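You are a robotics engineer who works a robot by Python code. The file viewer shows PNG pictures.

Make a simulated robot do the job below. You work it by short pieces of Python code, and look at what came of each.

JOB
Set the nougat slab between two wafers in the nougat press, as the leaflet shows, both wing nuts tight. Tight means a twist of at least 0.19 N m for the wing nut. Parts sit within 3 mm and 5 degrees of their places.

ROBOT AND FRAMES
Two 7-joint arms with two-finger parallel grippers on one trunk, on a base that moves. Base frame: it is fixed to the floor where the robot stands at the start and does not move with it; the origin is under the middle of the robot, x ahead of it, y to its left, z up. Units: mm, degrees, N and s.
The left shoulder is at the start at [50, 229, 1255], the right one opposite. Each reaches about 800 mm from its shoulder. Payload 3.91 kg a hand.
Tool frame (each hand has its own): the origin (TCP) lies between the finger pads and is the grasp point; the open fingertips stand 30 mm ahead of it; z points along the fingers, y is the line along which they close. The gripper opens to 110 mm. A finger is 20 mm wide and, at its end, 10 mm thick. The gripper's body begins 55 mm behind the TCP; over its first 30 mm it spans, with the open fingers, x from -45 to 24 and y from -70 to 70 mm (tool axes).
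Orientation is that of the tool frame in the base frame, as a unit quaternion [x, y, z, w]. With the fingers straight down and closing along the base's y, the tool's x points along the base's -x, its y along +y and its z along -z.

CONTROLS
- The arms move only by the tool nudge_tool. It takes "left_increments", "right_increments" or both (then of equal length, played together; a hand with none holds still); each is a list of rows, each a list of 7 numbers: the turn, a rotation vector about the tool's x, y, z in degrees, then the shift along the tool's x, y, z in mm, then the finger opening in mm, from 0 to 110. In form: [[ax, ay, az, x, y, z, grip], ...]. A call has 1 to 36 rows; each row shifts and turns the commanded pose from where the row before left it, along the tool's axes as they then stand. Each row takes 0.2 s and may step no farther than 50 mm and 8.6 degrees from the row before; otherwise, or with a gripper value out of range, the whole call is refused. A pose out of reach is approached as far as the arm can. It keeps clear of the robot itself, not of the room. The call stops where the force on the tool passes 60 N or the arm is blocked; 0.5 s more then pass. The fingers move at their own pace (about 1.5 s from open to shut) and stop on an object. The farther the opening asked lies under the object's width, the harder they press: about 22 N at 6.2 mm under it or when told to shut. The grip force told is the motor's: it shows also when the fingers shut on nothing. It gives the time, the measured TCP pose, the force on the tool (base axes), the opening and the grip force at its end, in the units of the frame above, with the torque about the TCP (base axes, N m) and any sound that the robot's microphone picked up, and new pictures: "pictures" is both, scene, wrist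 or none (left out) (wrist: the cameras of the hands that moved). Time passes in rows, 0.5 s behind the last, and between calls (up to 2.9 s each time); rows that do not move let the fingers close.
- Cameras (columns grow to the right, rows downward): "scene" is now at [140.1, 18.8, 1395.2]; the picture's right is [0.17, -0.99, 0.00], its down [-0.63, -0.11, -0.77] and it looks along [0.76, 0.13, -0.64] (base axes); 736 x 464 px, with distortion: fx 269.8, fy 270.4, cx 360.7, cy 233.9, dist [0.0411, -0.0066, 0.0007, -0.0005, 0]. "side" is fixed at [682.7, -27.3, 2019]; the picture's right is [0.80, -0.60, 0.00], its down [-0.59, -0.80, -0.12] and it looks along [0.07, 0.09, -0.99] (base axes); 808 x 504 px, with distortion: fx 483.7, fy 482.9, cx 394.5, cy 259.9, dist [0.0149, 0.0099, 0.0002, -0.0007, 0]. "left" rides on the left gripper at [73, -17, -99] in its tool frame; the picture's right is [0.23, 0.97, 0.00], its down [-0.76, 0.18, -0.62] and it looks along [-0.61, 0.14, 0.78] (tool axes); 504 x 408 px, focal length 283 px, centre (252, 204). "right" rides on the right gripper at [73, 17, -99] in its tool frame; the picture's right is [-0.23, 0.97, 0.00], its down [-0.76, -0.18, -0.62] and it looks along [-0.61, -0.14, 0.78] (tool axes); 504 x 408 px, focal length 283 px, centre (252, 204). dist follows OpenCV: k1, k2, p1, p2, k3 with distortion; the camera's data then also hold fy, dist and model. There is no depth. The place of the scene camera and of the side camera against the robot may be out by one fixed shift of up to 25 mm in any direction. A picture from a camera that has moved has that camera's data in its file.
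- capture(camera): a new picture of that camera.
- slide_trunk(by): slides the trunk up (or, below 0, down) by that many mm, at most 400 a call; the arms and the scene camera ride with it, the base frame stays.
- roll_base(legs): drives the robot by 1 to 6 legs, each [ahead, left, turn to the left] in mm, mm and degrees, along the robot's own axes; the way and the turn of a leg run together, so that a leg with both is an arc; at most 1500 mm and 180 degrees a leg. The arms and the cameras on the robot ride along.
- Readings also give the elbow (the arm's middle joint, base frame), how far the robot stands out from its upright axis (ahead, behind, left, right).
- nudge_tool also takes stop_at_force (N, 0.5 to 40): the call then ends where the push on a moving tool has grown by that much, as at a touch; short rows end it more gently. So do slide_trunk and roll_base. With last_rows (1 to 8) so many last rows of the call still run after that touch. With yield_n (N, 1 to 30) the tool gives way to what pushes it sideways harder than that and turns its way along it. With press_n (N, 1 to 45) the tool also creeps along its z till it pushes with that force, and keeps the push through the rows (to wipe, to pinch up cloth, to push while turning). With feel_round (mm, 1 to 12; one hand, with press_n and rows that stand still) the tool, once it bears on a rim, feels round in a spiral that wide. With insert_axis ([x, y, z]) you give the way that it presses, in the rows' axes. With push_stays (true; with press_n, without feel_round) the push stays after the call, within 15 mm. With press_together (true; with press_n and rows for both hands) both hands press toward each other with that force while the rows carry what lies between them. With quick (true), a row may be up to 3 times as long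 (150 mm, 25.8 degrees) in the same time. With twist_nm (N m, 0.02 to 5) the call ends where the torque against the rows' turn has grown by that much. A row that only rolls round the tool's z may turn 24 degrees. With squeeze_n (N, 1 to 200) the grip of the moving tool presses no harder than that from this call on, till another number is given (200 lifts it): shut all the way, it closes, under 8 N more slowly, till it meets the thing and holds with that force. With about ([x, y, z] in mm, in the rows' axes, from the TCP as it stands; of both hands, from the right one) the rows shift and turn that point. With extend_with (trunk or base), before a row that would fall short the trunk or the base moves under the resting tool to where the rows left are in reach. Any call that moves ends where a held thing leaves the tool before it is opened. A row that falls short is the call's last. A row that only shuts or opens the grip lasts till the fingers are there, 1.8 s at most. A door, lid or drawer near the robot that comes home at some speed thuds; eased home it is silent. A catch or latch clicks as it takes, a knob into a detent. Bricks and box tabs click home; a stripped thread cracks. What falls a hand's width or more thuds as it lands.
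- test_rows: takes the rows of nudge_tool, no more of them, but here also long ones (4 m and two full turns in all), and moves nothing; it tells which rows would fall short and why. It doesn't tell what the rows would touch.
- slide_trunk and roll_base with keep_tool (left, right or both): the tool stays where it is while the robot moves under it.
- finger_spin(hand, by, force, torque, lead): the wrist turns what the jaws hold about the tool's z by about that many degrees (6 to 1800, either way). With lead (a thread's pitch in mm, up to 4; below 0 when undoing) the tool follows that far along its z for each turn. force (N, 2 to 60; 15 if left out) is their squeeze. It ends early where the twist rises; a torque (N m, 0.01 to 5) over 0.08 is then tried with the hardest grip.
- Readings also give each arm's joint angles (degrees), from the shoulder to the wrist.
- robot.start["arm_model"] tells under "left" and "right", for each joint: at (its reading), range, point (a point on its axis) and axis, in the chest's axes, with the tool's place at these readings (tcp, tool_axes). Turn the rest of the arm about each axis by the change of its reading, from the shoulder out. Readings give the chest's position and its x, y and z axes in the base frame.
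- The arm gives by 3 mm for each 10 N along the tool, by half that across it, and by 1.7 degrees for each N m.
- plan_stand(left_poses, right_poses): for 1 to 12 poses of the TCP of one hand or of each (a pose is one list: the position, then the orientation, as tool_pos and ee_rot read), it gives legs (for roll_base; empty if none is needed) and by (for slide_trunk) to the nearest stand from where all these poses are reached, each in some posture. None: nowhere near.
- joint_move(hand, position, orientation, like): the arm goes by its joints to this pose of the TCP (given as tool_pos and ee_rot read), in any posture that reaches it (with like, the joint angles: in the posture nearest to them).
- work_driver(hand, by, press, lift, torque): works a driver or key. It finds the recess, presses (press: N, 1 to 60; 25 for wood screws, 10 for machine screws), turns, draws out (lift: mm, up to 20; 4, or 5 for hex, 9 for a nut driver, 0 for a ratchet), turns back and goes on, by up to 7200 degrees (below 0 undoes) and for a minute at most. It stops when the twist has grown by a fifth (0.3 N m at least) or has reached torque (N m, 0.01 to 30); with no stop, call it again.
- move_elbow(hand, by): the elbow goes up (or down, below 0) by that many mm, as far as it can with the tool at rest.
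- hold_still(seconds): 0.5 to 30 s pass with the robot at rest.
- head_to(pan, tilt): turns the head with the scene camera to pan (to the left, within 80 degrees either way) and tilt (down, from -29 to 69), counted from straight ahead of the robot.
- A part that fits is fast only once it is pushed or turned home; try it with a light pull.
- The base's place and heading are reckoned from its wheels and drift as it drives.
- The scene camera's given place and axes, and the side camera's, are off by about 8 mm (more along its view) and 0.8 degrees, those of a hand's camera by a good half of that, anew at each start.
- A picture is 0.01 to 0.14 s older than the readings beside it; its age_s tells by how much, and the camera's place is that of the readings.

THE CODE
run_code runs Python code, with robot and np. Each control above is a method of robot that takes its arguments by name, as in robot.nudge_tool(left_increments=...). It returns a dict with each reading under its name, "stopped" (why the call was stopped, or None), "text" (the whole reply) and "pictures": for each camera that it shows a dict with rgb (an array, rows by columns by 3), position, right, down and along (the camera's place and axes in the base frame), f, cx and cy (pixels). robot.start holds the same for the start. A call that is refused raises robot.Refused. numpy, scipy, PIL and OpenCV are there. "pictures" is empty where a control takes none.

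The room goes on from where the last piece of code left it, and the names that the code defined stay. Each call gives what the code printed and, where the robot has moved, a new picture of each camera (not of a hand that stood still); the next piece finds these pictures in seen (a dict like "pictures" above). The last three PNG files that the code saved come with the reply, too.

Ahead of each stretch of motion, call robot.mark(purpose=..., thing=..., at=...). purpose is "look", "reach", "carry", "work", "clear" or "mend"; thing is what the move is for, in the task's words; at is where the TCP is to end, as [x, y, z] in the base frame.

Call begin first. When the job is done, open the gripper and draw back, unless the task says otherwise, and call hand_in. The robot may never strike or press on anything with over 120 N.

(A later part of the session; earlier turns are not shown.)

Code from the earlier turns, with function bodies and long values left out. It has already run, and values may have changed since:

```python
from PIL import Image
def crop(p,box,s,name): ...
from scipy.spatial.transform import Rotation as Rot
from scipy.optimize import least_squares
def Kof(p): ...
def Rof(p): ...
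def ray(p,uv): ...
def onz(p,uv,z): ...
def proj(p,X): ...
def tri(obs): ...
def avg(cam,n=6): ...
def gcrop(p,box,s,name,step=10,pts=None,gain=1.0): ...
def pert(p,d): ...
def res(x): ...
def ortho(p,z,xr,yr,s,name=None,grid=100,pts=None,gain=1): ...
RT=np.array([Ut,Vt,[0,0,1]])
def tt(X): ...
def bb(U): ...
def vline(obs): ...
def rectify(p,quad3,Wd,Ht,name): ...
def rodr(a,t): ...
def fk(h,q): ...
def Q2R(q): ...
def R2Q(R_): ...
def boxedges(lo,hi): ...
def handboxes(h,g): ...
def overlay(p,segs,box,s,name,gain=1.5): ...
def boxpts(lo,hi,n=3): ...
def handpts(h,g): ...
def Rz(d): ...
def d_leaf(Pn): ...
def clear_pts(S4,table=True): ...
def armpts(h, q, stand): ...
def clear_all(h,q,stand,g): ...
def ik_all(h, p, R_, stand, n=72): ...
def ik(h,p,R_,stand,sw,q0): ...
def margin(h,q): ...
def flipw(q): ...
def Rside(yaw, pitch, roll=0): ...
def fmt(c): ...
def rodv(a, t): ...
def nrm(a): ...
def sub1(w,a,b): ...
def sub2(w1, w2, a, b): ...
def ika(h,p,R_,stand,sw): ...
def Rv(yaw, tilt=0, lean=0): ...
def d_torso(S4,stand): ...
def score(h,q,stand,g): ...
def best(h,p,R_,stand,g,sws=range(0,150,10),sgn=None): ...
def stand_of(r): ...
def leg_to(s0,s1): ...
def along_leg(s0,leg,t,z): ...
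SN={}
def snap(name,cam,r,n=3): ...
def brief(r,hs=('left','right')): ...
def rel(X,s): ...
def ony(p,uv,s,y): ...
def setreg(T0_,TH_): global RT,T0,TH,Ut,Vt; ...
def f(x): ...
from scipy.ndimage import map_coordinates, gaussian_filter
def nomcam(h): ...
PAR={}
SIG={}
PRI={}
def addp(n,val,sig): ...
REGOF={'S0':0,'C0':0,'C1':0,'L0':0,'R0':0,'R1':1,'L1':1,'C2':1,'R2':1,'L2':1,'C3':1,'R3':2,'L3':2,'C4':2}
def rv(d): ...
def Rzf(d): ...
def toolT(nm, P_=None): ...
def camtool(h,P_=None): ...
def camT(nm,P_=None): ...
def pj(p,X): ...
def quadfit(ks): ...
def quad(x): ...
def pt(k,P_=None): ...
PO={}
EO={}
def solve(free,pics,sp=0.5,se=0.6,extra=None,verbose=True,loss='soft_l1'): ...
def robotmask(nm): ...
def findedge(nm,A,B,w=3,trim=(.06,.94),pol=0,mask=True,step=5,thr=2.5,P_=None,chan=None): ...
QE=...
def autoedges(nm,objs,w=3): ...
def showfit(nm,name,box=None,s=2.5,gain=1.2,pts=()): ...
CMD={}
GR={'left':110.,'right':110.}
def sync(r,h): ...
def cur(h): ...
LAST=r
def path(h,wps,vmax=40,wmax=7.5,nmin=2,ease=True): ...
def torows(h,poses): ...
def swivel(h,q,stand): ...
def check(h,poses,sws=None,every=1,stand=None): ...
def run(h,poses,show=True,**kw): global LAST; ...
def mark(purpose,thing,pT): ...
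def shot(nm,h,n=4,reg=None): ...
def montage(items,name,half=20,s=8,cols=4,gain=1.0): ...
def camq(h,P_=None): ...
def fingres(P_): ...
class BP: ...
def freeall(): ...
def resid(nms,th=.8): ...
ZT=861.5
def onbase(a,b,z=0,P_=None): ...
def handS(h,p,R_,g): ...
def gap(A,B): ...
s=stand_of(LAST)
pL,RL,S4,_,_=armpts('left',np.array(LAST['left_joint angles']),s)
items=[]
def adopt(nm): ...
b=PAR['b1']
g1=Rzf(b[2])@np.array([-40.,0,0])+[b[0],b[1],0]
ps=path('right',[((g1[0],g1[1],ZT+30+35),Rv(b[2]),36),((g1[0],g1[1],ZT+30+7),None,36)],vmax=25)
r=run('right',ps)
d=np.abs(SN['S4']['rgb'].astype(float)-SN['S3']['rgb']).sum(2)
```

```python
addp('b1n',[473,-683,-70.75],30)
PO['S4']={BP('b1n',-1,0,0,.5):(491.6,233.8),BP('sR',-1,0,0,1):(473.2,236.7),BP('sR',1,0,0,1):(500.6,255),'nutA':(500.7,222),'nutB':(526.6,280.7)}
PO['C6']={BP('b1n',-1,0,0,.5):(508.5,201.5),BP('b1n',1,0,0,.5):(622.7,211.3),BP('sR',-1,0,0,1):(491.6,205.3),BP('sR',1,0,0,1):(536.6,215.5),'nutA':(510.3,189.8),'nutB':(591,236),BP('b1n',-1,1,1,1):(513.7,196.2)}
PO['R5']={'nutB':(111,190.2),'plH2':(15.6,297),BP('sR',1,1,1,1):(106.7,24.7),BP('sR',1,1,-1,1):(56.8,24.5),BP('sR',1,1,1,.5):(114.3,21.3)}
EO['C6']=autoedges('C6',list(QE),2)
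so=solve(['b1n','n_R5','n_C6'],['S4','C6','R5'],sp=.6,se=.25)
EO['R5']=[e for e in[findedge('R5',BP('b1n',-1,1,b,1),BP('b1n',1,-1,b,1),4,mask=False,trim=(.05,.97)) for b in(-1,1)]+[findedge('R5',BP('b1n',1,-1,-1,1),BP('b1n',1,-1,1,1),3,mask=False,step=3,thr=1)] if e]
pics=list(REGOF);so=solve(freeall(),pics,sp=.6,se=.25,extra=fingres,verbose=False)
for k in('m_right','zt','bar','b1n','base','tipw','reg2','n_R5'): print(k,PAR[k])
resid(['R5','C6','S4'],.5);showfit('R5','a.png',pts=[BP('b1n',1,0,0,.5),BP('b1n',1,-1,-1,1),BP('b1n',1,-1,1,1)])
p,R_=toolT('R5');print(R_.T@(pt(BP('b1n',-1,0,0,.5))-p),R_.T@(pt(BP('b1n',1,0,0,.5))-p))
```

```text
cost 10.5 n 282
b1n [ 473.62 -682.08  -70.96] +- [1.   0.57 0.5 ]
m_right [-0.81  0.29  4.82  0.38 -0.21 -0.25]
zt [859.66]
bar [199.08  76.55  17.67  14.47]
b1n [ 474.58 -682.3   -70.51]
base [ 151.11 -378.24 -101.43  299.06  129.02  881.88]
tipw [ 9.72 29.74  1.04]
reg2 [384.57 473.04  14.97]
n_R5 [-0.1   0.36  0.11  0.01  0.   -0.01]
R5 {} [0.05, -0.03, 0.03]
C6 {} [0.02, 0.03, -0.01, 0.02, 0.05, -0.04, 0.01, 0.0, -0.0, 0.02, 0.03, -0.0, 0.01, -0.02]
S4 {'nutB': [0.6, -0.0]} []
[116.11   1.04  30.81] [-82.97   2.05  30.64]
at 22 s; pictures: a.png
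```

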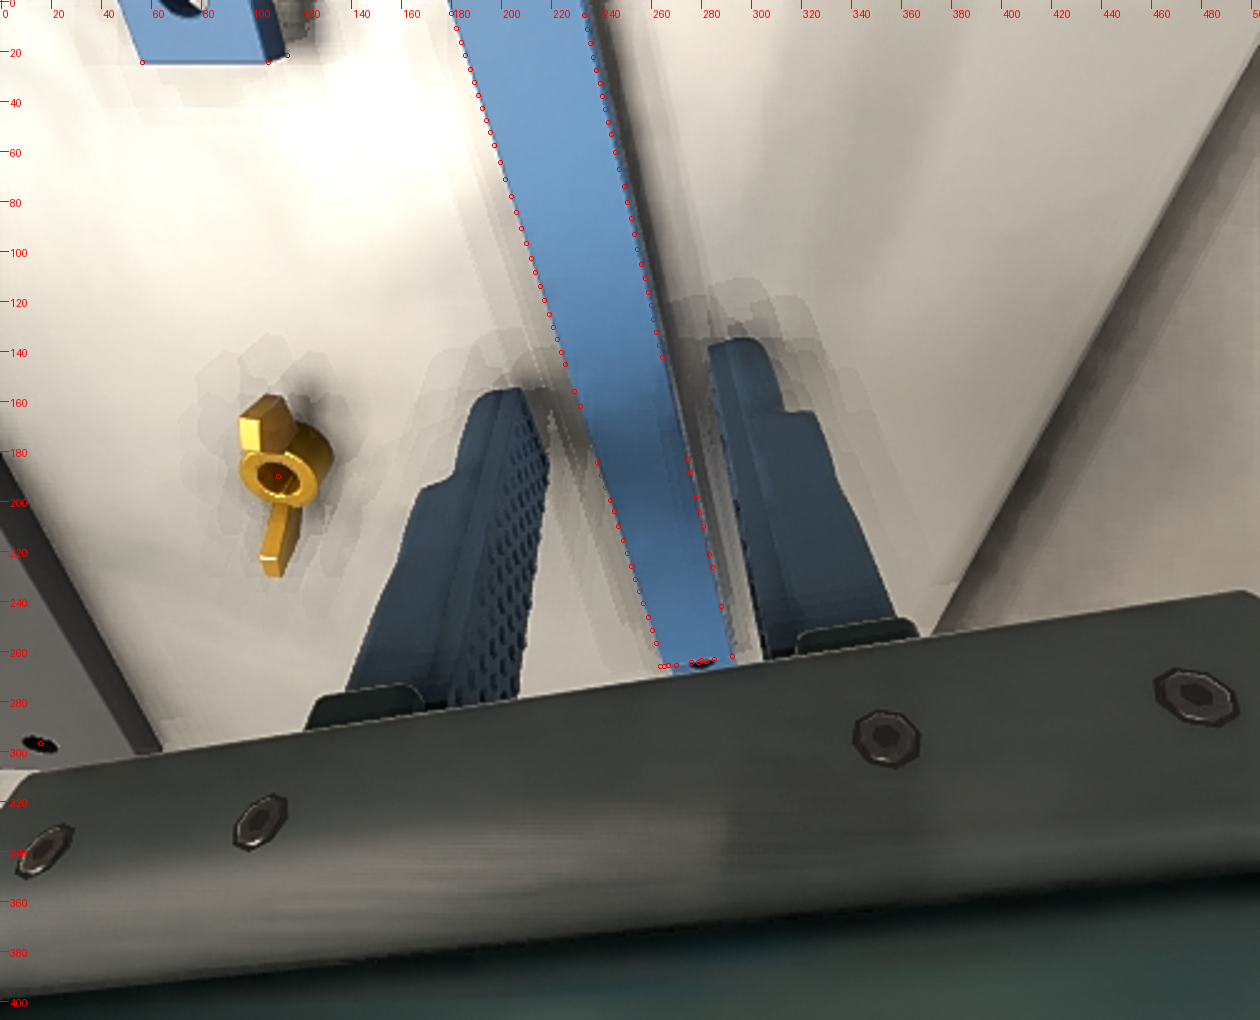

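```python
setreg(PAR['reg2'][:2],PAR['reg2'][2]);ZT=860.;adopt('R5')
b=PAR['b1n'];g1=Rzf(b[2])@np.array([-39.5,0,0])+[b[0],b[1],0]
mark('reach','long frame bar',[g1[0],g1[1],ZT+32])
ps=path('right',[((g1[0],g1[1],ZT+30+5.5),Rv(b[2]),31)],vmax=22);r=run('right',ps)
def touch(h,dist,step=1.5,force=3,back=1.5,direction=(0,0,-1.),**kw):
    global LAST
    p,R_=cur(h);d=np.array(direction,float);n=int(np.ceil(dist/step))
    rows=[[0,0,0,*(R_.T@d*step).tolist(),GR[h]]]*n
    if back: rows=rows+[[0,0,0,*(-R_.T@d*back).tolist(),GR[h]]];kw['last_rows']=1
    r=robot.nudge_tool(**{h+'_increments':rows},stop_at_force=force,**kw);LAST=r
    if r['stopped']: sync(r,h)
    else: CMD[h]=(bb(p+d*(n*step-back)),CMD[h][1])
    brief(r,[h]);print('   moved',(tt(r[h+'_tool_pos'])-p).round(1));return r
r=touch('right',9,1.5,3,2);shot('R6','right')
```

```text
adopt shift [ 0.53 -1.14 -0.89] [-0.01  0.18 -0.05]
t 22.6 stopped None stand [-174.3 -580.3   27.2 1108.2]
right tcpT [ 459.4 -645.7  897.4] q [83.9, 51.5, -84.5, 77.6, -93.8, 90.2, -56.2] elbowT [ 262. -874. 1088.] open 31.3 gf 0.1 F [0.4, -0.3, -0.2] M [0.01, 0.01, 0.0]
["right joints allow a turn about the tool's z of: [230.0, -110.0]", 'stops so far: 1']
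   err [-2.  -0.6  1.9] [-0.01  0.16 -0.4 ] swivel 87.0
t 24.5 stopped stopped in row 7 (right hand): the force on the tool changed by as much as was asked; the commanded pose now lies on the row's line, as far along as the tool got stand [-174.4 -580.2   27.2 1108.2]
right tcpT [ 459.9 -645.1  889.5] q [83.3, 51.4, -84.6, 77.4, -94.0, 89.4, -56.3] elbowT [ 265. -870. 1088.] open 31.3 gf 0.1 F [-0.9, -0.1, -0.1] M [0.02, 0.0, 0.0]
["right joints allow a turn about the tool's z of: [230.0, -110.0]", 'stops so far: 1', "stopped in row 7 (right hand): the force on the tool changed by as much as was asked; the commanded pose now lies on the row's line, as far along as the tool got"]
   moved [-1.5 -0.  -6. ]
at 24 s; pictures: scene, right, side
```

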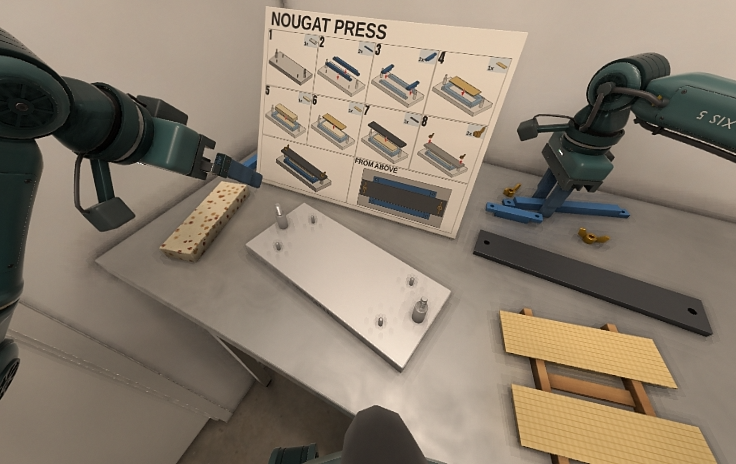

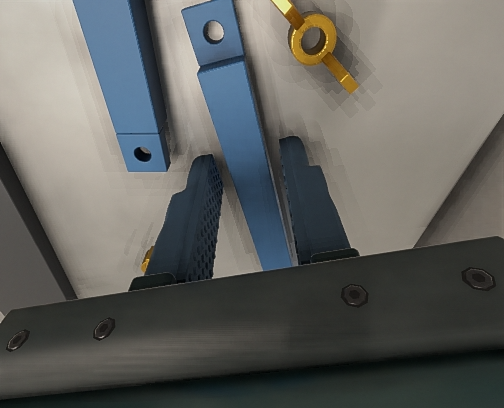

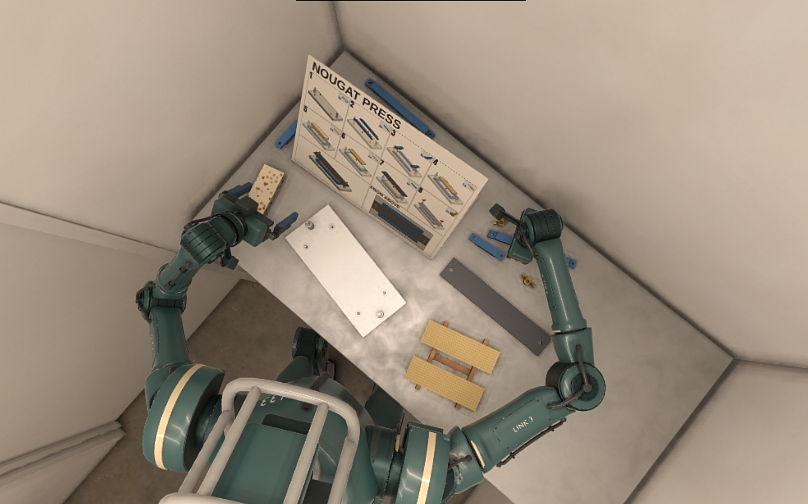

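```python
def grip(h,g,n=1,**kw):
    global LAST
    GR[h]=g;r=robot.nudge_tool(**{h+'_increments':[[0,0,0,0,0,0,g]]*n},**kw);LAST=r;brief(r,[h]);return r
r=grip('right',0);shot('R7','right')
montage([('R6',(212,32)),('R6',(143,150)),('R6',(313,38)),('R7',(212,32))],'a.png',half=40,s=7,cols=2)
gcrop(SN['R7'],(150,0,350,290),4,'b.png')
```

```text
t 25.0 stopped None stand [-174.3 -580.2   27.2 1108.2]
right tcpT [ 460.  -645.   889.5] q [83.3, 51.4, -84.6, 77.4, -94.0, 89.4, -56.2] elbowT [ 265. -870. 1088.] open 17.5 gf 21.7 F [1.4, 0.1, 1.0] M [0.04, -0.01, 0.0]
["right joints allow a turn about the tool's z of: [230.0, -110.0]", 'stops so far: 1']
at 25 s; pictures: scene, right, side, a.png, b.png
```

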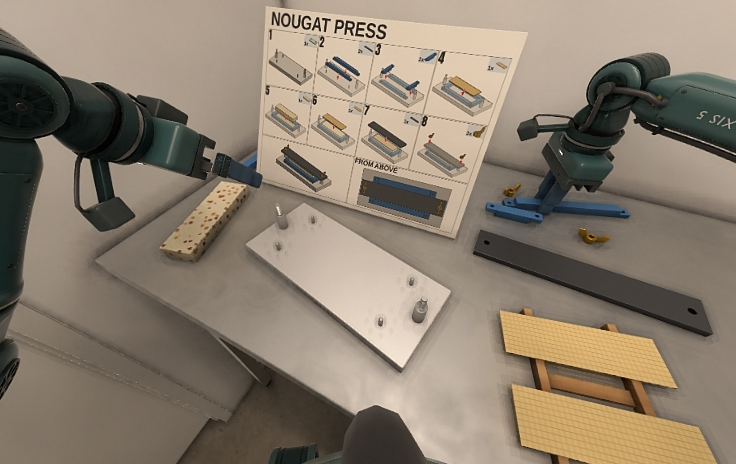

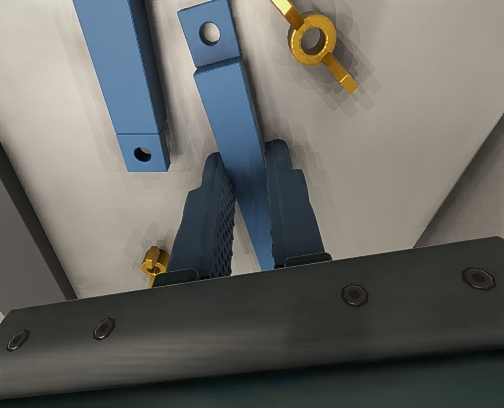

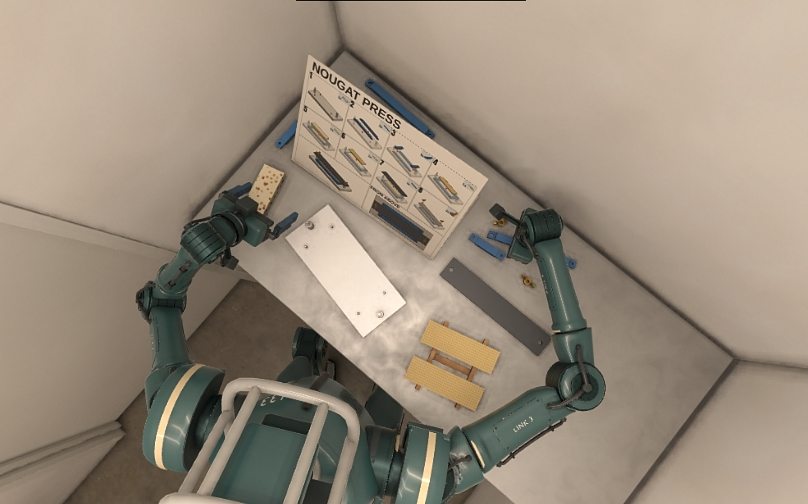

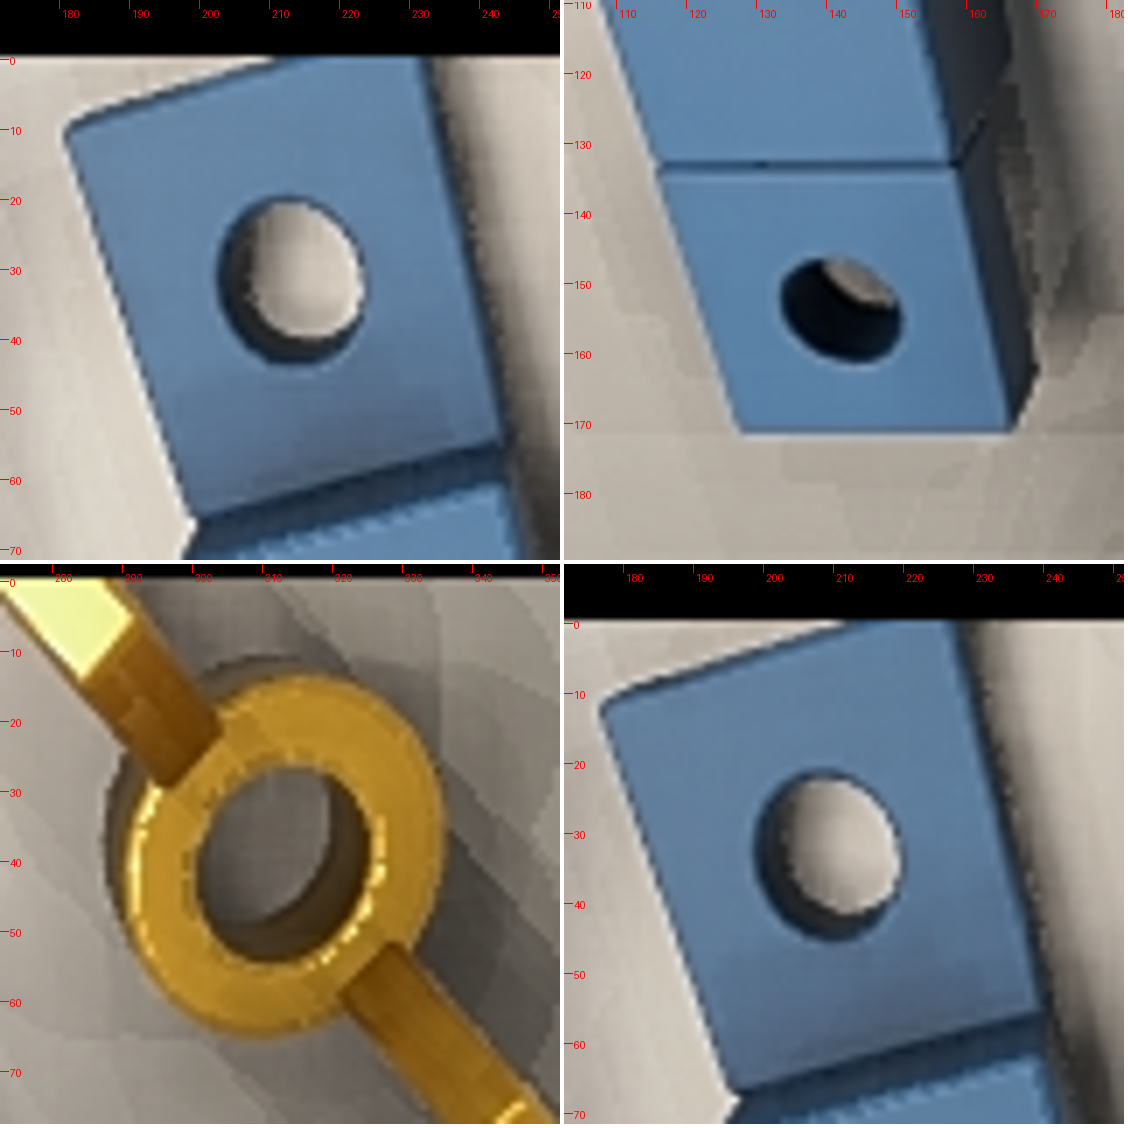

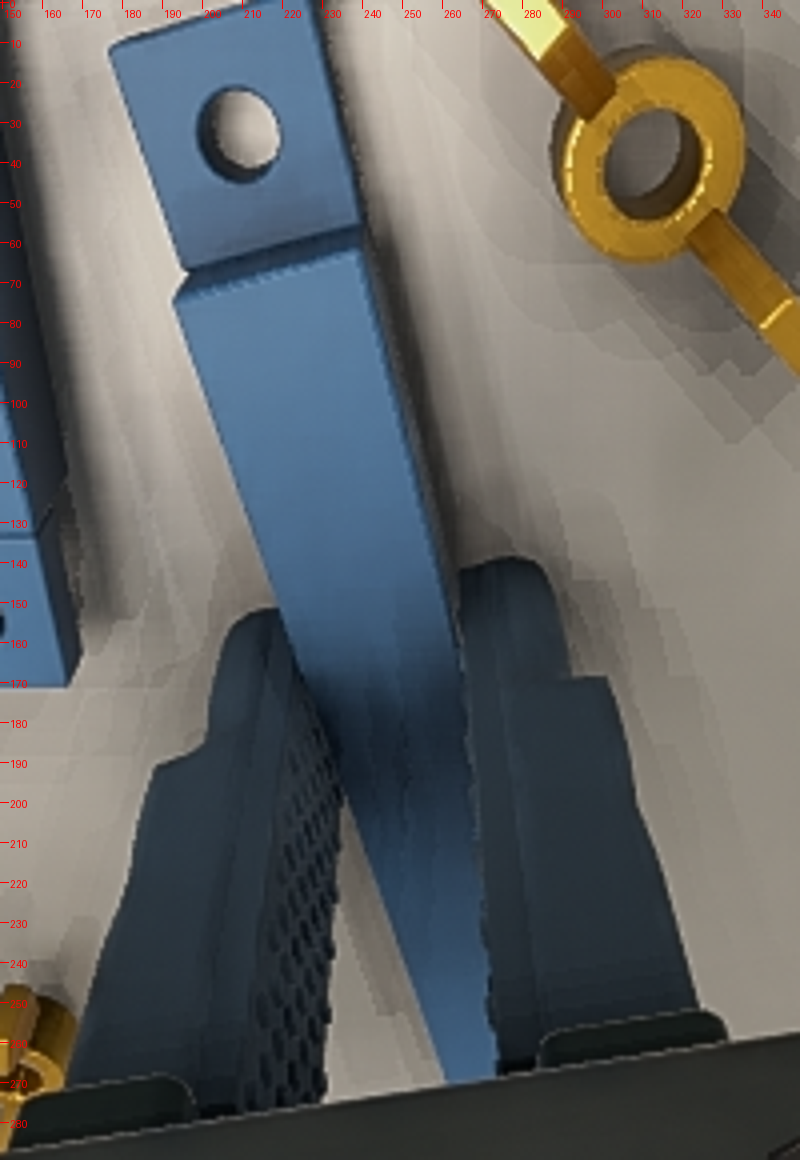

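```python
def findcircle(nm,C,rad,Rn=np.eye(3),w=2.5,arc=(0,360),cam=None,uv0=None,fitr=True,thr=2,pol=0):
    p=SN[nm];c=cam or camT(nm)
    if 'sm' not in p: p['sm']=gaussian_filter(p['rgb'].astype(float),(.6,.6,0));p['mask']=robotmask(nm)
    a=np.radians(np.linspace(*arc,48,endpoint=False));D=np.c_[np.cos(a),np.sin(a),0*a]@Rn.T;c0=pj(c,C)[0]
    sh=np.zeros(2) if uv0 is None else np.array(uv0)-c0;dr=0
    for it in range(3):
        uv=pj(c,C+D*(rad+dr))+sh;dR=(pj(c,C+D*(rad+dr+.1))+sh-uv)/.1
        tg=pj(c,C+(np.c_[np.cos(a+.01),np.sin(a+.01),0*a]@Rn.T)*(rad+dr))+sh-uv;n=np.c_[-tg[:,1],tg[:,0]];n/=np.linalg.norm(n,axis=1)[:,None];n*=np.sign((n*dR).sum(1))[:,None]
        ww=w if it==0 else min(w,1.5);s=np.arange(-ww,ww+.01,.1);Q=uv[:,None,:]+s[None,:,None]*n[:,None,:]
        I=np.stack([map_coordinates(p['sm'][...,k],[Q[...,1],Q[...,0]],order=3,prefilter=False,mode='nearest') for k in range(3)],-1)
        g=np.gradient(I,.1,axis=1);g=np.linalg.norm(g,axis=2) if pol==0 else pol*g.sum(2);j=g.argmax(1);ok=(j>0)&(j<len(s)-1)&(g.max(1)>thr)
        A=np.c_[n,(n*dR).sum(1)] if fitr else n
        so=least_squares(lambda x:(A[ok]@x-s[j][ok])/.2,np.zeros(A.shape[1]),loss='cauchy');sh=sh+so.x[:2];dr+=so.x[2] if fitr else 0
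    return tuple((c0+sh).round(2)),round(rad+dr,2),round(float(np.median(np.abs(so.fun))*.2),2),int(ok.sum())
o=[findcircle('R6',pt(BP('b1n',-1,0,0,.5)),3.5,uv0=(213,31.5)),findcircle('R6',pt(BP('sR',1,0,0,1)),3.5,uv0=(142,153.7)),findcircle('R6',PAR['nutA'],4,uv0=(313,40))];print(o)
PO['R6']={BP('b1n',-1,0,0,.5):o[0][0],BP('sR',1,0,0,1):o[1][0],'nutA':o[2][0],BP('sR',1,1,1,1):(166.2,171.3),BP('sR',1,1,-1,1):(127.6,171.3),BP('sR',1,1,1,.5):(170.5,162),BP('sR',1,-1,-1,1):(115.7,133.3),BP('sR',1,-1,1,1):(158,133.3),BP('b1n',-1,-1,-1,.5):(180.2,9.5),BP('b1n',-1,1,-1,.5):(199.5,65.7),BP('b1n',-1,1,1,.5):(243,54.5)}
so=solve(['n_R6','sR','nutA','b1n'],['R6','R5','C6','S4'],sp=.6,se=.25,verbose=False)
EO['R6']=autoedges('R6',['plate'],2)+[e for e in[findedge('R6',BP('b1n',-1,1,b,1),BP('b1n',1,-1,b,1),2,mask=False,trim=(.02,.6)) for b in(-1,1)]+[findedge('R6',BP('sR',-1,0,b,1),BP('sR',1,1,b,1),2,mask=False) for b in(-1,1)] if e]
PRI['bar']=np.array([199,76.6,18,14.]);SIG['bar']=np.array([3,3,.15,1.])
pics=[n for n in REGOF if n!='R7'];so=solve(freeall(),pics,sp=.6,se=.25,extra=fingres,verbose=False)
for k in('m_right','zt','bar','b1n','base','tipw','reg2','n_R6','sR','nutA','nutB','plate'): print(k,PAR[k])
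resid(['R6','R5'],.5)
p,R_=toolT('R6');print('hole in tool before closing',R_.T@(pt(BP('b1n',-1,0,0,.5))-p),'tool z',p[2])
```

```text
[((np.float64(212.71), np.float64(32.22)), np.float64(3.66), 0.15, 47), ((np.float64(142.21), np.float64(153.98)), np.float64(3.64), 0.1, 47), ((np.float64(312.94), np.float64(40.87)), np.float64(4.39), 0.09, 48)]
m_right [-0.84  0.38  4.65  0.34 -0.19 -0.25]
zt [859.2]
bar [199.16  76.51  17.67  15.13]
b1n [ 474.38 -682.38  -70.54]
base [ 150.89 -378.32 -101.43  299.03  129.    881.96]
tipw [ 9.73 29.74  1.08]
reg2 [384.59 473.    14.96]
n_R6 [ 0.56  0.33 -0.39  0.01  0.02  0.  ]
sR [ 408.37 -597.74  -83.9 ]
nutA [ 477.02 -586.85  869.  ]
nutB [ 406.44 -721.5   869.82]
plate [ 313.28 -700.45  -89.86  295.15   54.06  868.51]
R6 {BP('b1n', -1, 0, 0, 0.5): [-0.2, 0.9], BP('sR', 1, 0, 0, 1): [-0.0, -0.7], BP('sR', 1, 1, 1, 1): [0.2, -0.8], BP('sR', 1, 1, -1, 1): [-0.1, -0.6], BP('sR', 1, -1, -1, 1): [-0.0, 1.1], BP('sR', 1, -1, 1, 1): [0.3, 1.0], BP('b1n', -1, -1, -1, 0.5): [-0.5, 1.7], BP('b1n', -1, 1, -1, 0.5): [-1.8, -0.2], BP('b1n', -1, 1, 1, 0.5): [-0.4, -1.1]} [0.0, -0.03, 0.06, -0.1]
R5 {} [-0.0, 0.0, 0.03]
hole in tool before closing [59.28  0.77 22.69] tool z 889.3986838806353
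at 25 s; pictures: none, as the robot has not moved
```

```python
def edge_in(nm,cam,a,b,**kw):
    # edge search between two fixed points, in the frame of cam
    global camT
    old=camT;camT=lambda n,P_=None:dict(cam,rgb=SN[nm]['rgb'])
    try: e=findedge(nm,lambda P_:a,lambda P_:b,**kw)
    finally: camT=old
    return e
def heldR(x): return rv([x[5] if len(x)>5 else 0,x[4],x[3]])
def fit_held(nm,x0,edges,circs,sig,w=3,verbose=True):
    # x: origin (3), yaw, pitch[, roll] of the part in the tool frame; edges: (a,b,trim) in part axes; circs: (centre,radius,uv0)
    h=SN[nm]['cam'];cq=camq(h);x=np.array(x0,float)
    for it,ww in enumerate((w,2)):
        T=lambda x,a:x[:3]+np.array(a,float)@heldR(x).T
        E=[(np.array(a,float),np.array(b,float),edge_in(nm,cq,T(x,a),T(x,b),w=ww,mask=False,trim=(0,1),step=4)) for a,b in edges]
        Cc=[(c,findcircle(nm,T(x,c),r_,heldR(x),cam=cq,uv0=u0 if it==0 else None)) for c,r_,u0 in circs]
        def f(y):
            rs=[(y-x0)/sig]
            for a,b,e in E:
                if e: rs.append(((pj(cq,T(y,a+e[2][:,None]*(b-a)))-e[3])*e[4]).sum(1)/.25*min(1,np.sqrt(4/len(e[2]))))
            for c,o in Cc: rs.append((pj(cq,T(y,c))[0]-o[0])/.2)
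            return np.concatenate(rs)
        so=least_squares(f,x,loss='soft_l1');x=so.x
    if verbose: print('held',x.round(2),'+-',np.sqrt(np.diag(np.linalg.inv(so.jac.T@so.jac))).round(2),'cost',round(so.cost,1),[0 if e is None else len(e[2]) for a,b,e in E],[o[1:] for c,o in Cc])
    return x
hw=17.67/2
LBE=[((-11,hw,-7.5),(-45,hw,-7.5)),((-11,-hw,-7.5),(-115,-hw,-7.5))]
HB=fit_held('R7',[59.3,0,22.7,0,0],LBE,[((0,0,0),3.6,(209,33))],np.array([3,3,.4,2,.3]))
setreg(PAR['reg2'][:2],PAR['reg2'][2]);adopt('R7') if False else None
PAR['n_R7']=PAR['n_R6'].copy();adopt('R6')
def pose_for(HB,Pw,yaw):
    # tool pose that puts the held part's origin at Pw, level, its axes as Rv(yaw)
    R_=Rv(yaw)@heldR(HB).T;return Pw-R_@HB[:3],R_
PINB=38.26;PINA=99.58
ph,Rh=pose_for(HB,onbase(-PINA,PINB,14+7+7.5),PAR['base'][2]);print(ph)
p0,R0_=cur('right')
ps=path('right',[(p0+[-3,0,35],R0_),((345,-625,975),Rv(-82)),((235,-480,985),Rv(-96)),(ph+[0,-8,25],Rh),(ph,Rh)],vmax=38)
check('right',ps,sws=[75,90,100]);print(robot.test_rows(right_increments=torows('right',ps))['text'])
print([ (p+R_@[-149,0,30]).round() for p,R_,g in ps])
```

```text
held [59.31 -0.84 23.45 -0.41  0.16] +- [0.09 0.09 0.52 0.13 0.35] cost 4.8 [21, 41] [(np.float64(3.71), 0.11, 47)]
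adopt shift [ 0.05  0.3  -0.1 ] [0.01 0.01 0.07]
[ 196.79 -346.45  934.06]
 sw 75 rows 16 margin 7 D 499 qend [  80.    6.  -76.   87. -100.  102.   27.] {'fing.table': 10, 'body.leaf': 25}
 sw 90 rows 16 margin 19 D 499 qend [ 90.   7. -88.  87. -90.  92.  28.] {'fing.table': 3, 'body.leaf': 20}
 sw 100 rows 16 margin 27 D 499 qend [ 96.   7. -97.  87. -84.  85.  28.] {'fing.table': -1, 'body.leaf': 17}
every row is in reach
[array([ 508., -785.,  873.]), array([ 505., -786.,  896.]), array([ 476., -786.,  916.]), array([ 430., -782.,  932.]), array([ 382., -776.,  943.]), array([ 347., -766.,  947.]), array([ 315., -745.,  950.]), array([ 284., -715.,  952.]), array([ 256., -681.,  954.]), array([ 232., -646.,  955.]), array([ 211., -613.,  955.]), array([ 194., -574.,  951.]), array([ 178., -536.,  944.]), array([ 168., -506.,  933.]), array([ 166., -495.,  918.]), array([ 166., -492.,  904.])]
at 25 s; pictures: scene, side
```

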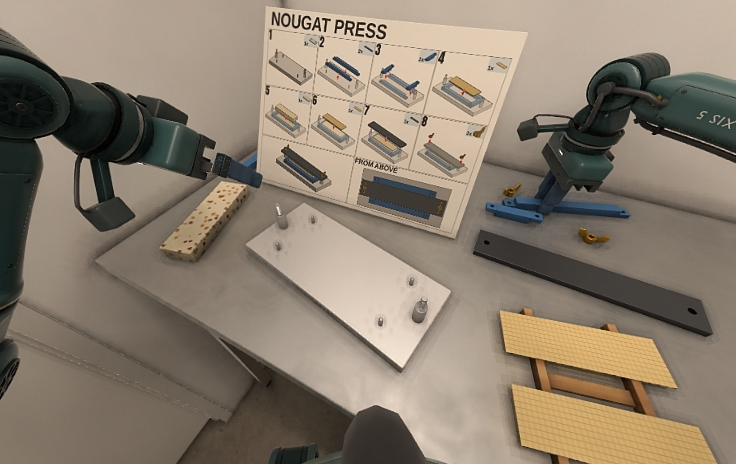

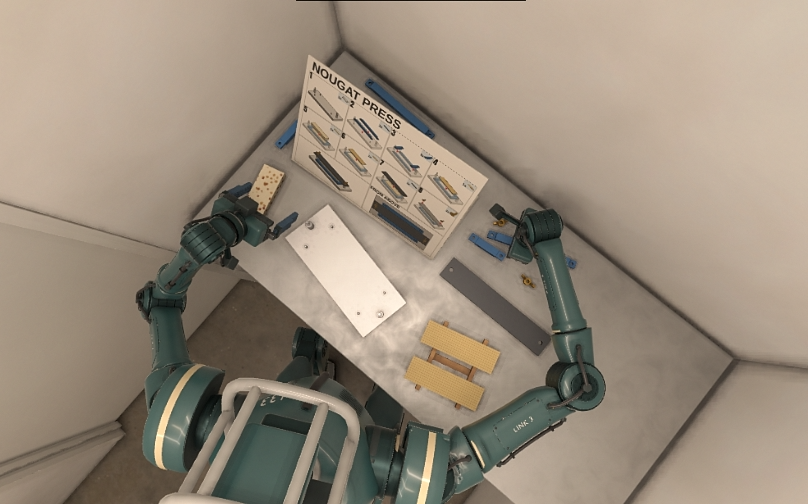

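```python
ph,Rh=pose_for(HB,onbase(-PINA,PINB,14+9+7.5),PAR['base'][2])
ps=path('right',[(p0+[-3,0,35],R0_),((325,-640,975),Rv(-82)),((225,-490,985),Rv(-96)),(ph+[0,-8,25],Rh),(ph,Rh)],vmax=38)
check('right',ps,sws=[90])
mark('carry','long frame bar',ph-[0,0,23])
r=run('right',ps);shot('R8','right');shot('C7','scene')
showfit('R8','a.png',pts=[(lambda P_,a=a,b=b,z=z:onbase(a,b,z)) for a,b,z in[(-PINA,PINB,0),(-PINA,PINB,14),(-PINA,-PINB,0),(-PINA,-PINB,14),(PINA,-PINB,0),(PINA,-PINB,14)]])
```

```text
sw 90 rows 16 margin 19 D 499 qend [ 90.   7. -88.  87. -90.  92.  28.] {'fing.table': 4, 'body.leaf': 28}
t 28.6 stopped None stand [-174.  -581.2   27.2 1109.6]
right tcpT [ 195.  -347.   934.2] q [89.7, 7.3, -87.1, 86.6, -90.5, 93.5, 28.1] elbowT [ 260. -641. 1108.] open 17.4 gf 21.9 F [-0.6, 0.3, -0.2] M [0.0, 0.01, 0.02]
["right joints allow a turn about the tool's z of: [140.0, -200.0]", 'stops so far: 1']
   err [-1.8 -0.6 -1.9] [-0.46 -0.14  0.12] swivel 88.0
at 29 s; pictures: scene, right, side, a.png
```

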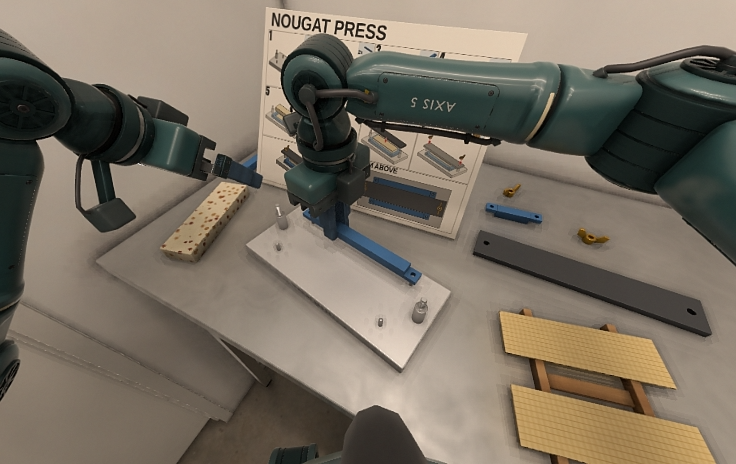

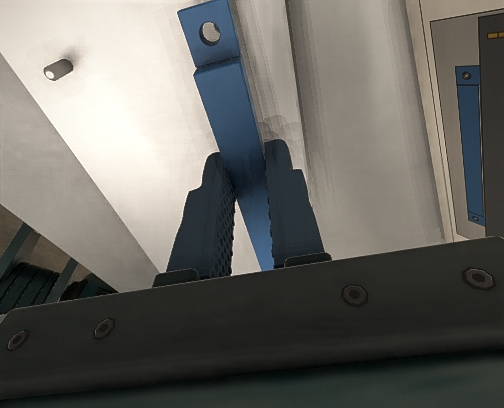

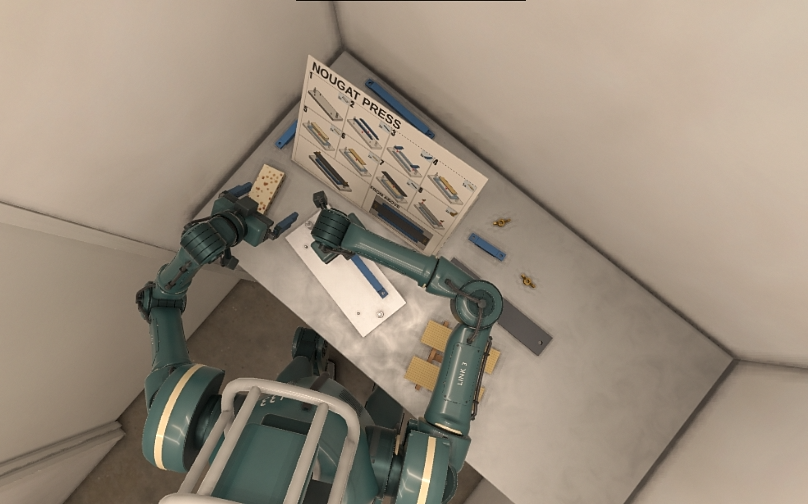

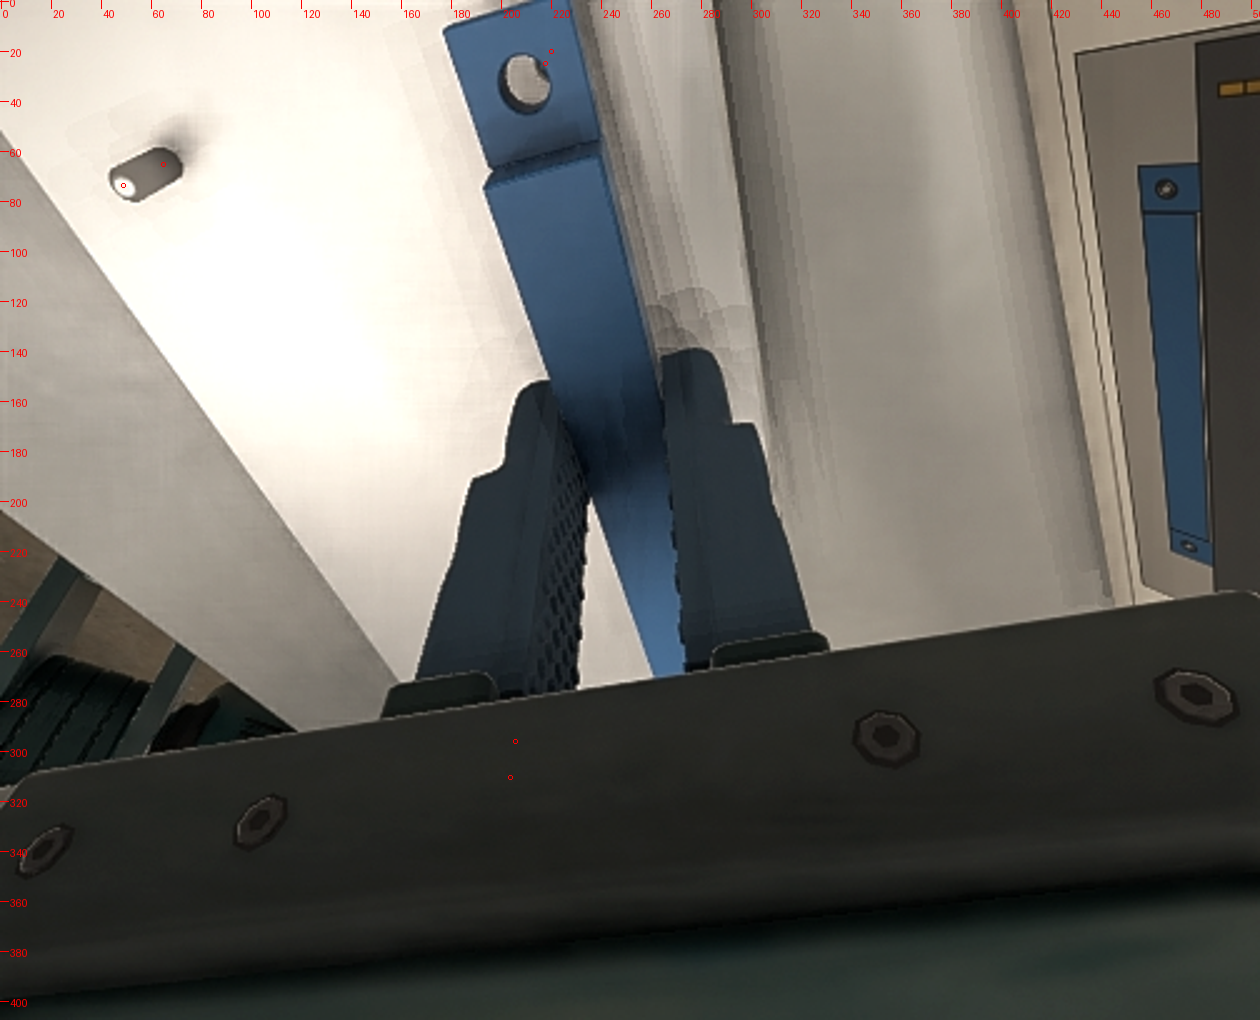

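```python
addp('pins',[99.58,38.26,14.],[.5,.5,1.5]);addp('studs',[132.3,29,48.],[1,2,2])
class PN:
    def __init__(s,a,b,t): s.k=(a,b,t)
    def __call__(s,P_):
        a,b,t=s.k
        if b==0: x=P_['studs'];return onbase(a*x[0],0,[0,x[1],x[2]][t],P_)
        x=P_['pins'];return onbase(a*x[0],b*x[1],t*x[2],P_)
    def __hash__(s): return hash(s.k)
    def __eq__(s,o): return isinstance(o,PN) and s.k==o.k
    def __repr__(s): return 'PN'+str(s.k)
montage([('R8',(57,69)),('R8',(211,31)),('C7',(412,277)),('C7',(381,321))],'a.png',half=20,s=14,cols=2)
print(findcircle('R8',pt(PN(-1,-1,1)),2.0,uv0=(49,73.7),w=2,pol=-1),findcircle('R8',pt(PN(-1,-1,0)),3.0,w=2,arc=(80,240),pol=1,fitr=False),pj(camT('R8'),[pt(PN(-1,-1,1)),pt(PN(-1,-1,0))]))
print(findcircle('R3',pt(PN(1,0,2)),4.0,uv0=(329,42.5),w=2,pol=-1),findcircle('R3',pt(PN(1,0,1)),9.0,uv0=(323,37),w=2,pol=-1),findcircle('R3',pt(PN(1,1,1)),2.0,uv0=(325.7,98.3),w=1.5,pol=-1))
HB2=fit_held('R8',HB,LBE,[((0,0,0),3.6,(209,33))],np.array([3,3,.4,2,.3]))
```

```text
((np.float64(49.46), np.float64(74.23)), np.float64(1.51), 0.09, 48) ((np.float64(64.47), np.float64(65.76)), 3.0, 0.11, 16) [[48.8  73.59]
 [64.85 65.24]]
((np.float64(329.02), np.float64(42.51)), np.float64(2.87), 0.08, 48) ((np.float64(340.2), np.float64(51.12)), np.float64(-7.86), 0.47, 9) ((np.float64(326.25), np.float64(98.27)), np.float64(1.61), 0.09, 48)
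held [59.44 -0.15 21.22 -0.37  0.01] +- [0.09 0.09 0.54 0.12 0.35] cost 6.8 [21, 39] [(np.float64(3.64), 0.19, 42)]
at 29 s; pictures: a.png
```

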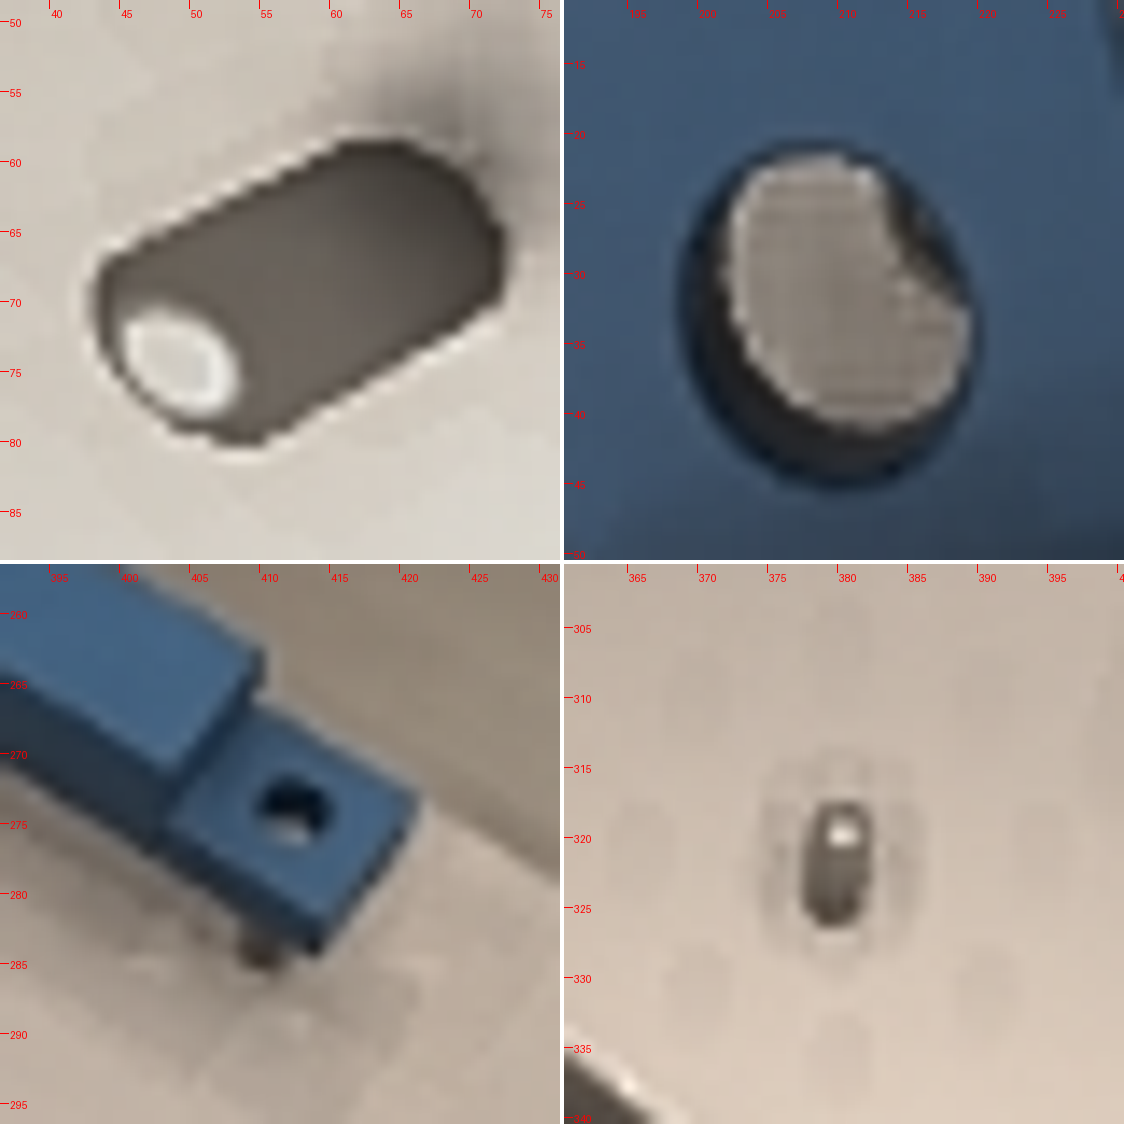

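```python
PO['R8']={PN(-1,-1,1):(49.46,74.23),PN(-1,-1,0):(64.47,65.76)}
PO['R3'].update({PN(1,0,2):(329.02,42.51),PN(1,1,1):(326.25,98.27),PN(1,0,1):(323.3,37.2)})
PO['C7']={PN(1,-1,1):(380.4,319.8),PN(1,-1,0):(379.6,324.6)}
PO['C5'].update({PN(1,-1,1):(379.3,318.7),PN(1,-1,0):(378.7,323.6),PN(1,1,1):(410.7,278.2),PN(1,1,0):(409.2,283.3)})
PO['L3'].update({PN(-1,0,2):(129.2,68.5),PN(-1,1,1):(79,32.5)});PO['L2'].update({PN(-1,-1,1):(216.3,63.5),PN(-1,0,2):(239.8,145)})
PO['R2']={PN(1,0,2):(356.5,181.5),PN(1,1,1):(355.2,197.7)}
EO['R8']=autoedges('R8',['base'],3);EO['C7']=autoedges('C7',list(QE),2)
pics=[n for n in REGOF if n!='R7'];so=solve(freeall(),pics,sp=.5,se=.25,extra=fingres,verbose=False)
for k in('m_right','m_left','zt','bar','base','pins','studs','reg2','n_R8'): print(k,PAR[k])
resid(['R8','C7','R3','L3','L2','R2'],.6)
HB=fit_held('R8',[59.4,-.5,22.6,-.4,0],LBE,[((0,0,0),3.6,(209,33))],np.array([3,3,.05,2,.1]))
def inbase(X): x=PAR['base'];return (np.array(X)-[x[0],x[1],x[5]])@Rzf(x[2])
p,R_=toolT('R8');L_=PAR['bar'][0]
H1=p+R_@HB[:3];H2=p+R_@(HB[:3]+heldR(HB)@[-L_,0,0])
print('near hole - pin',inbase(H1)-inbase(pt(PN(-1,1,1))),'far hole - pin',inbase(H2)-inbase(pt(PN(1,1,1))))
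o=findcircle('C7',H2,3.6,uv0=(412.7,274),w=1.5);print(o,pj(camT('C7'),H2),'scene says',inbase(onz(camT('C7'),o[0],H2[2]))-inbase(pt(PN(1,1,1))))
print(findcircle('R8',pt(PN(-1,1,1))-[0,0,2],3.0,w=2,arc=(290,350),pol=1,fitr=False),pj(camT('R8'),pt(PN(-1,1,1))-[0,0,2]))
a=np.radians(np.arange(0,360,15));gcrop(SN['R8'],(195,12,230,47),20,'a.png',step=5,pts=pj(camT('R8'),pt(PN(-1,1,1))+np.c_[3*np.cos(a),3*np.sin(a),0*a-2]))
```

```text
m_right [-0.86  0.39  4.66  0.35 -0.17 -0.25]
m_left [ 4.18 -4.2   5.16 -0.31  0.47  0.01]
zt [859.03]
bar [199.15  76.49  17.67  15.18]
base [ 151.18 -378.3  -101.45  299.26  129.09  881.63]
pins [98.87 38.48 14.79]
studs [132.08  28.81  48.19]
reg2 [384.32 473.06  14.97]
n_R8 [-0.06 -0.2   0.84  0.    0.02  0.  ]
R8 {PN(-1, -1, 0): [1.9, -0.4]} [0.06]
C7 {} [-0.02, -0.01, -0.02, 0.01, 0.04, -0.02, 0.04, 0.02, 0.01, 0.03, 0.02, -0.01, 0.01, -0.04]
R3 {'leafBR': [0.5, 1.6], 'plA': [0.3, 1.1], 'plB': [-0.3, 0.7]} [-0.08, -0.16, -0.01, -0.0, 0.04, -0.01, -0.05]
L3 {'FL': [0.2, 1.4], 'nougFR': [-0.4, 0.8], 'nougFL': [-0.8, 0.3], BP('sL', -1, -1, 1, 1): [-0.3, 0.9], PN(-1, 0, 2): [-0.1, 0.6], PN(-1, 1, 1): [0.7, 0.1]} [-0.09, -0.07, -0.06, 0.04]
L2 {'leafBR': [0.0, -0.7], 'NL': [1.6, 1.2], PN(-1, 0, 2): [-0.2, -0.9]} [0.07, -0.04, -0.04, 0.04]
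R2 {PN(1, 1, 1): [1.3, 0.8]} [0.01, 0.0, 0.07, -0.08, -0.03, -0.05, 0.04, -0.03, -0.03, -0.01]
held [59.26 -0.29 22.58 -0.27 -0.04] +- [0.07 0.08 0.05 0.1  0.11] cost 8.4 [21, 38] [(np.float64(3.69), 0.17, 41)]
near hole - pin [ 0.14 -2.26 15.05] far hole - pin [ 1.53 -2.25 17.04]
((np.float64(412.69), np.float64(273.88)), np.float64(3.06), 0.1, 48) [[413.63 273.17]] scene says [ 1.12 -4.03 17.04]
numpy/_core/fromnumeric.py:3860: RuntimeWarning: Mean of empty slice.
  return _methods._mean(a, axis=axis, dtype=dtype,
numpy/_core/_methods.py:144: RuntimeWarning: invalid value encountered in scalar divide
  ret = ret.dtype.type(ret / rcount)
((np.float64(219.15), np.float64(24.73)), 3.0, nan, 0) [[219.15  24.73]]
at 29 s; pictures: a.png
```

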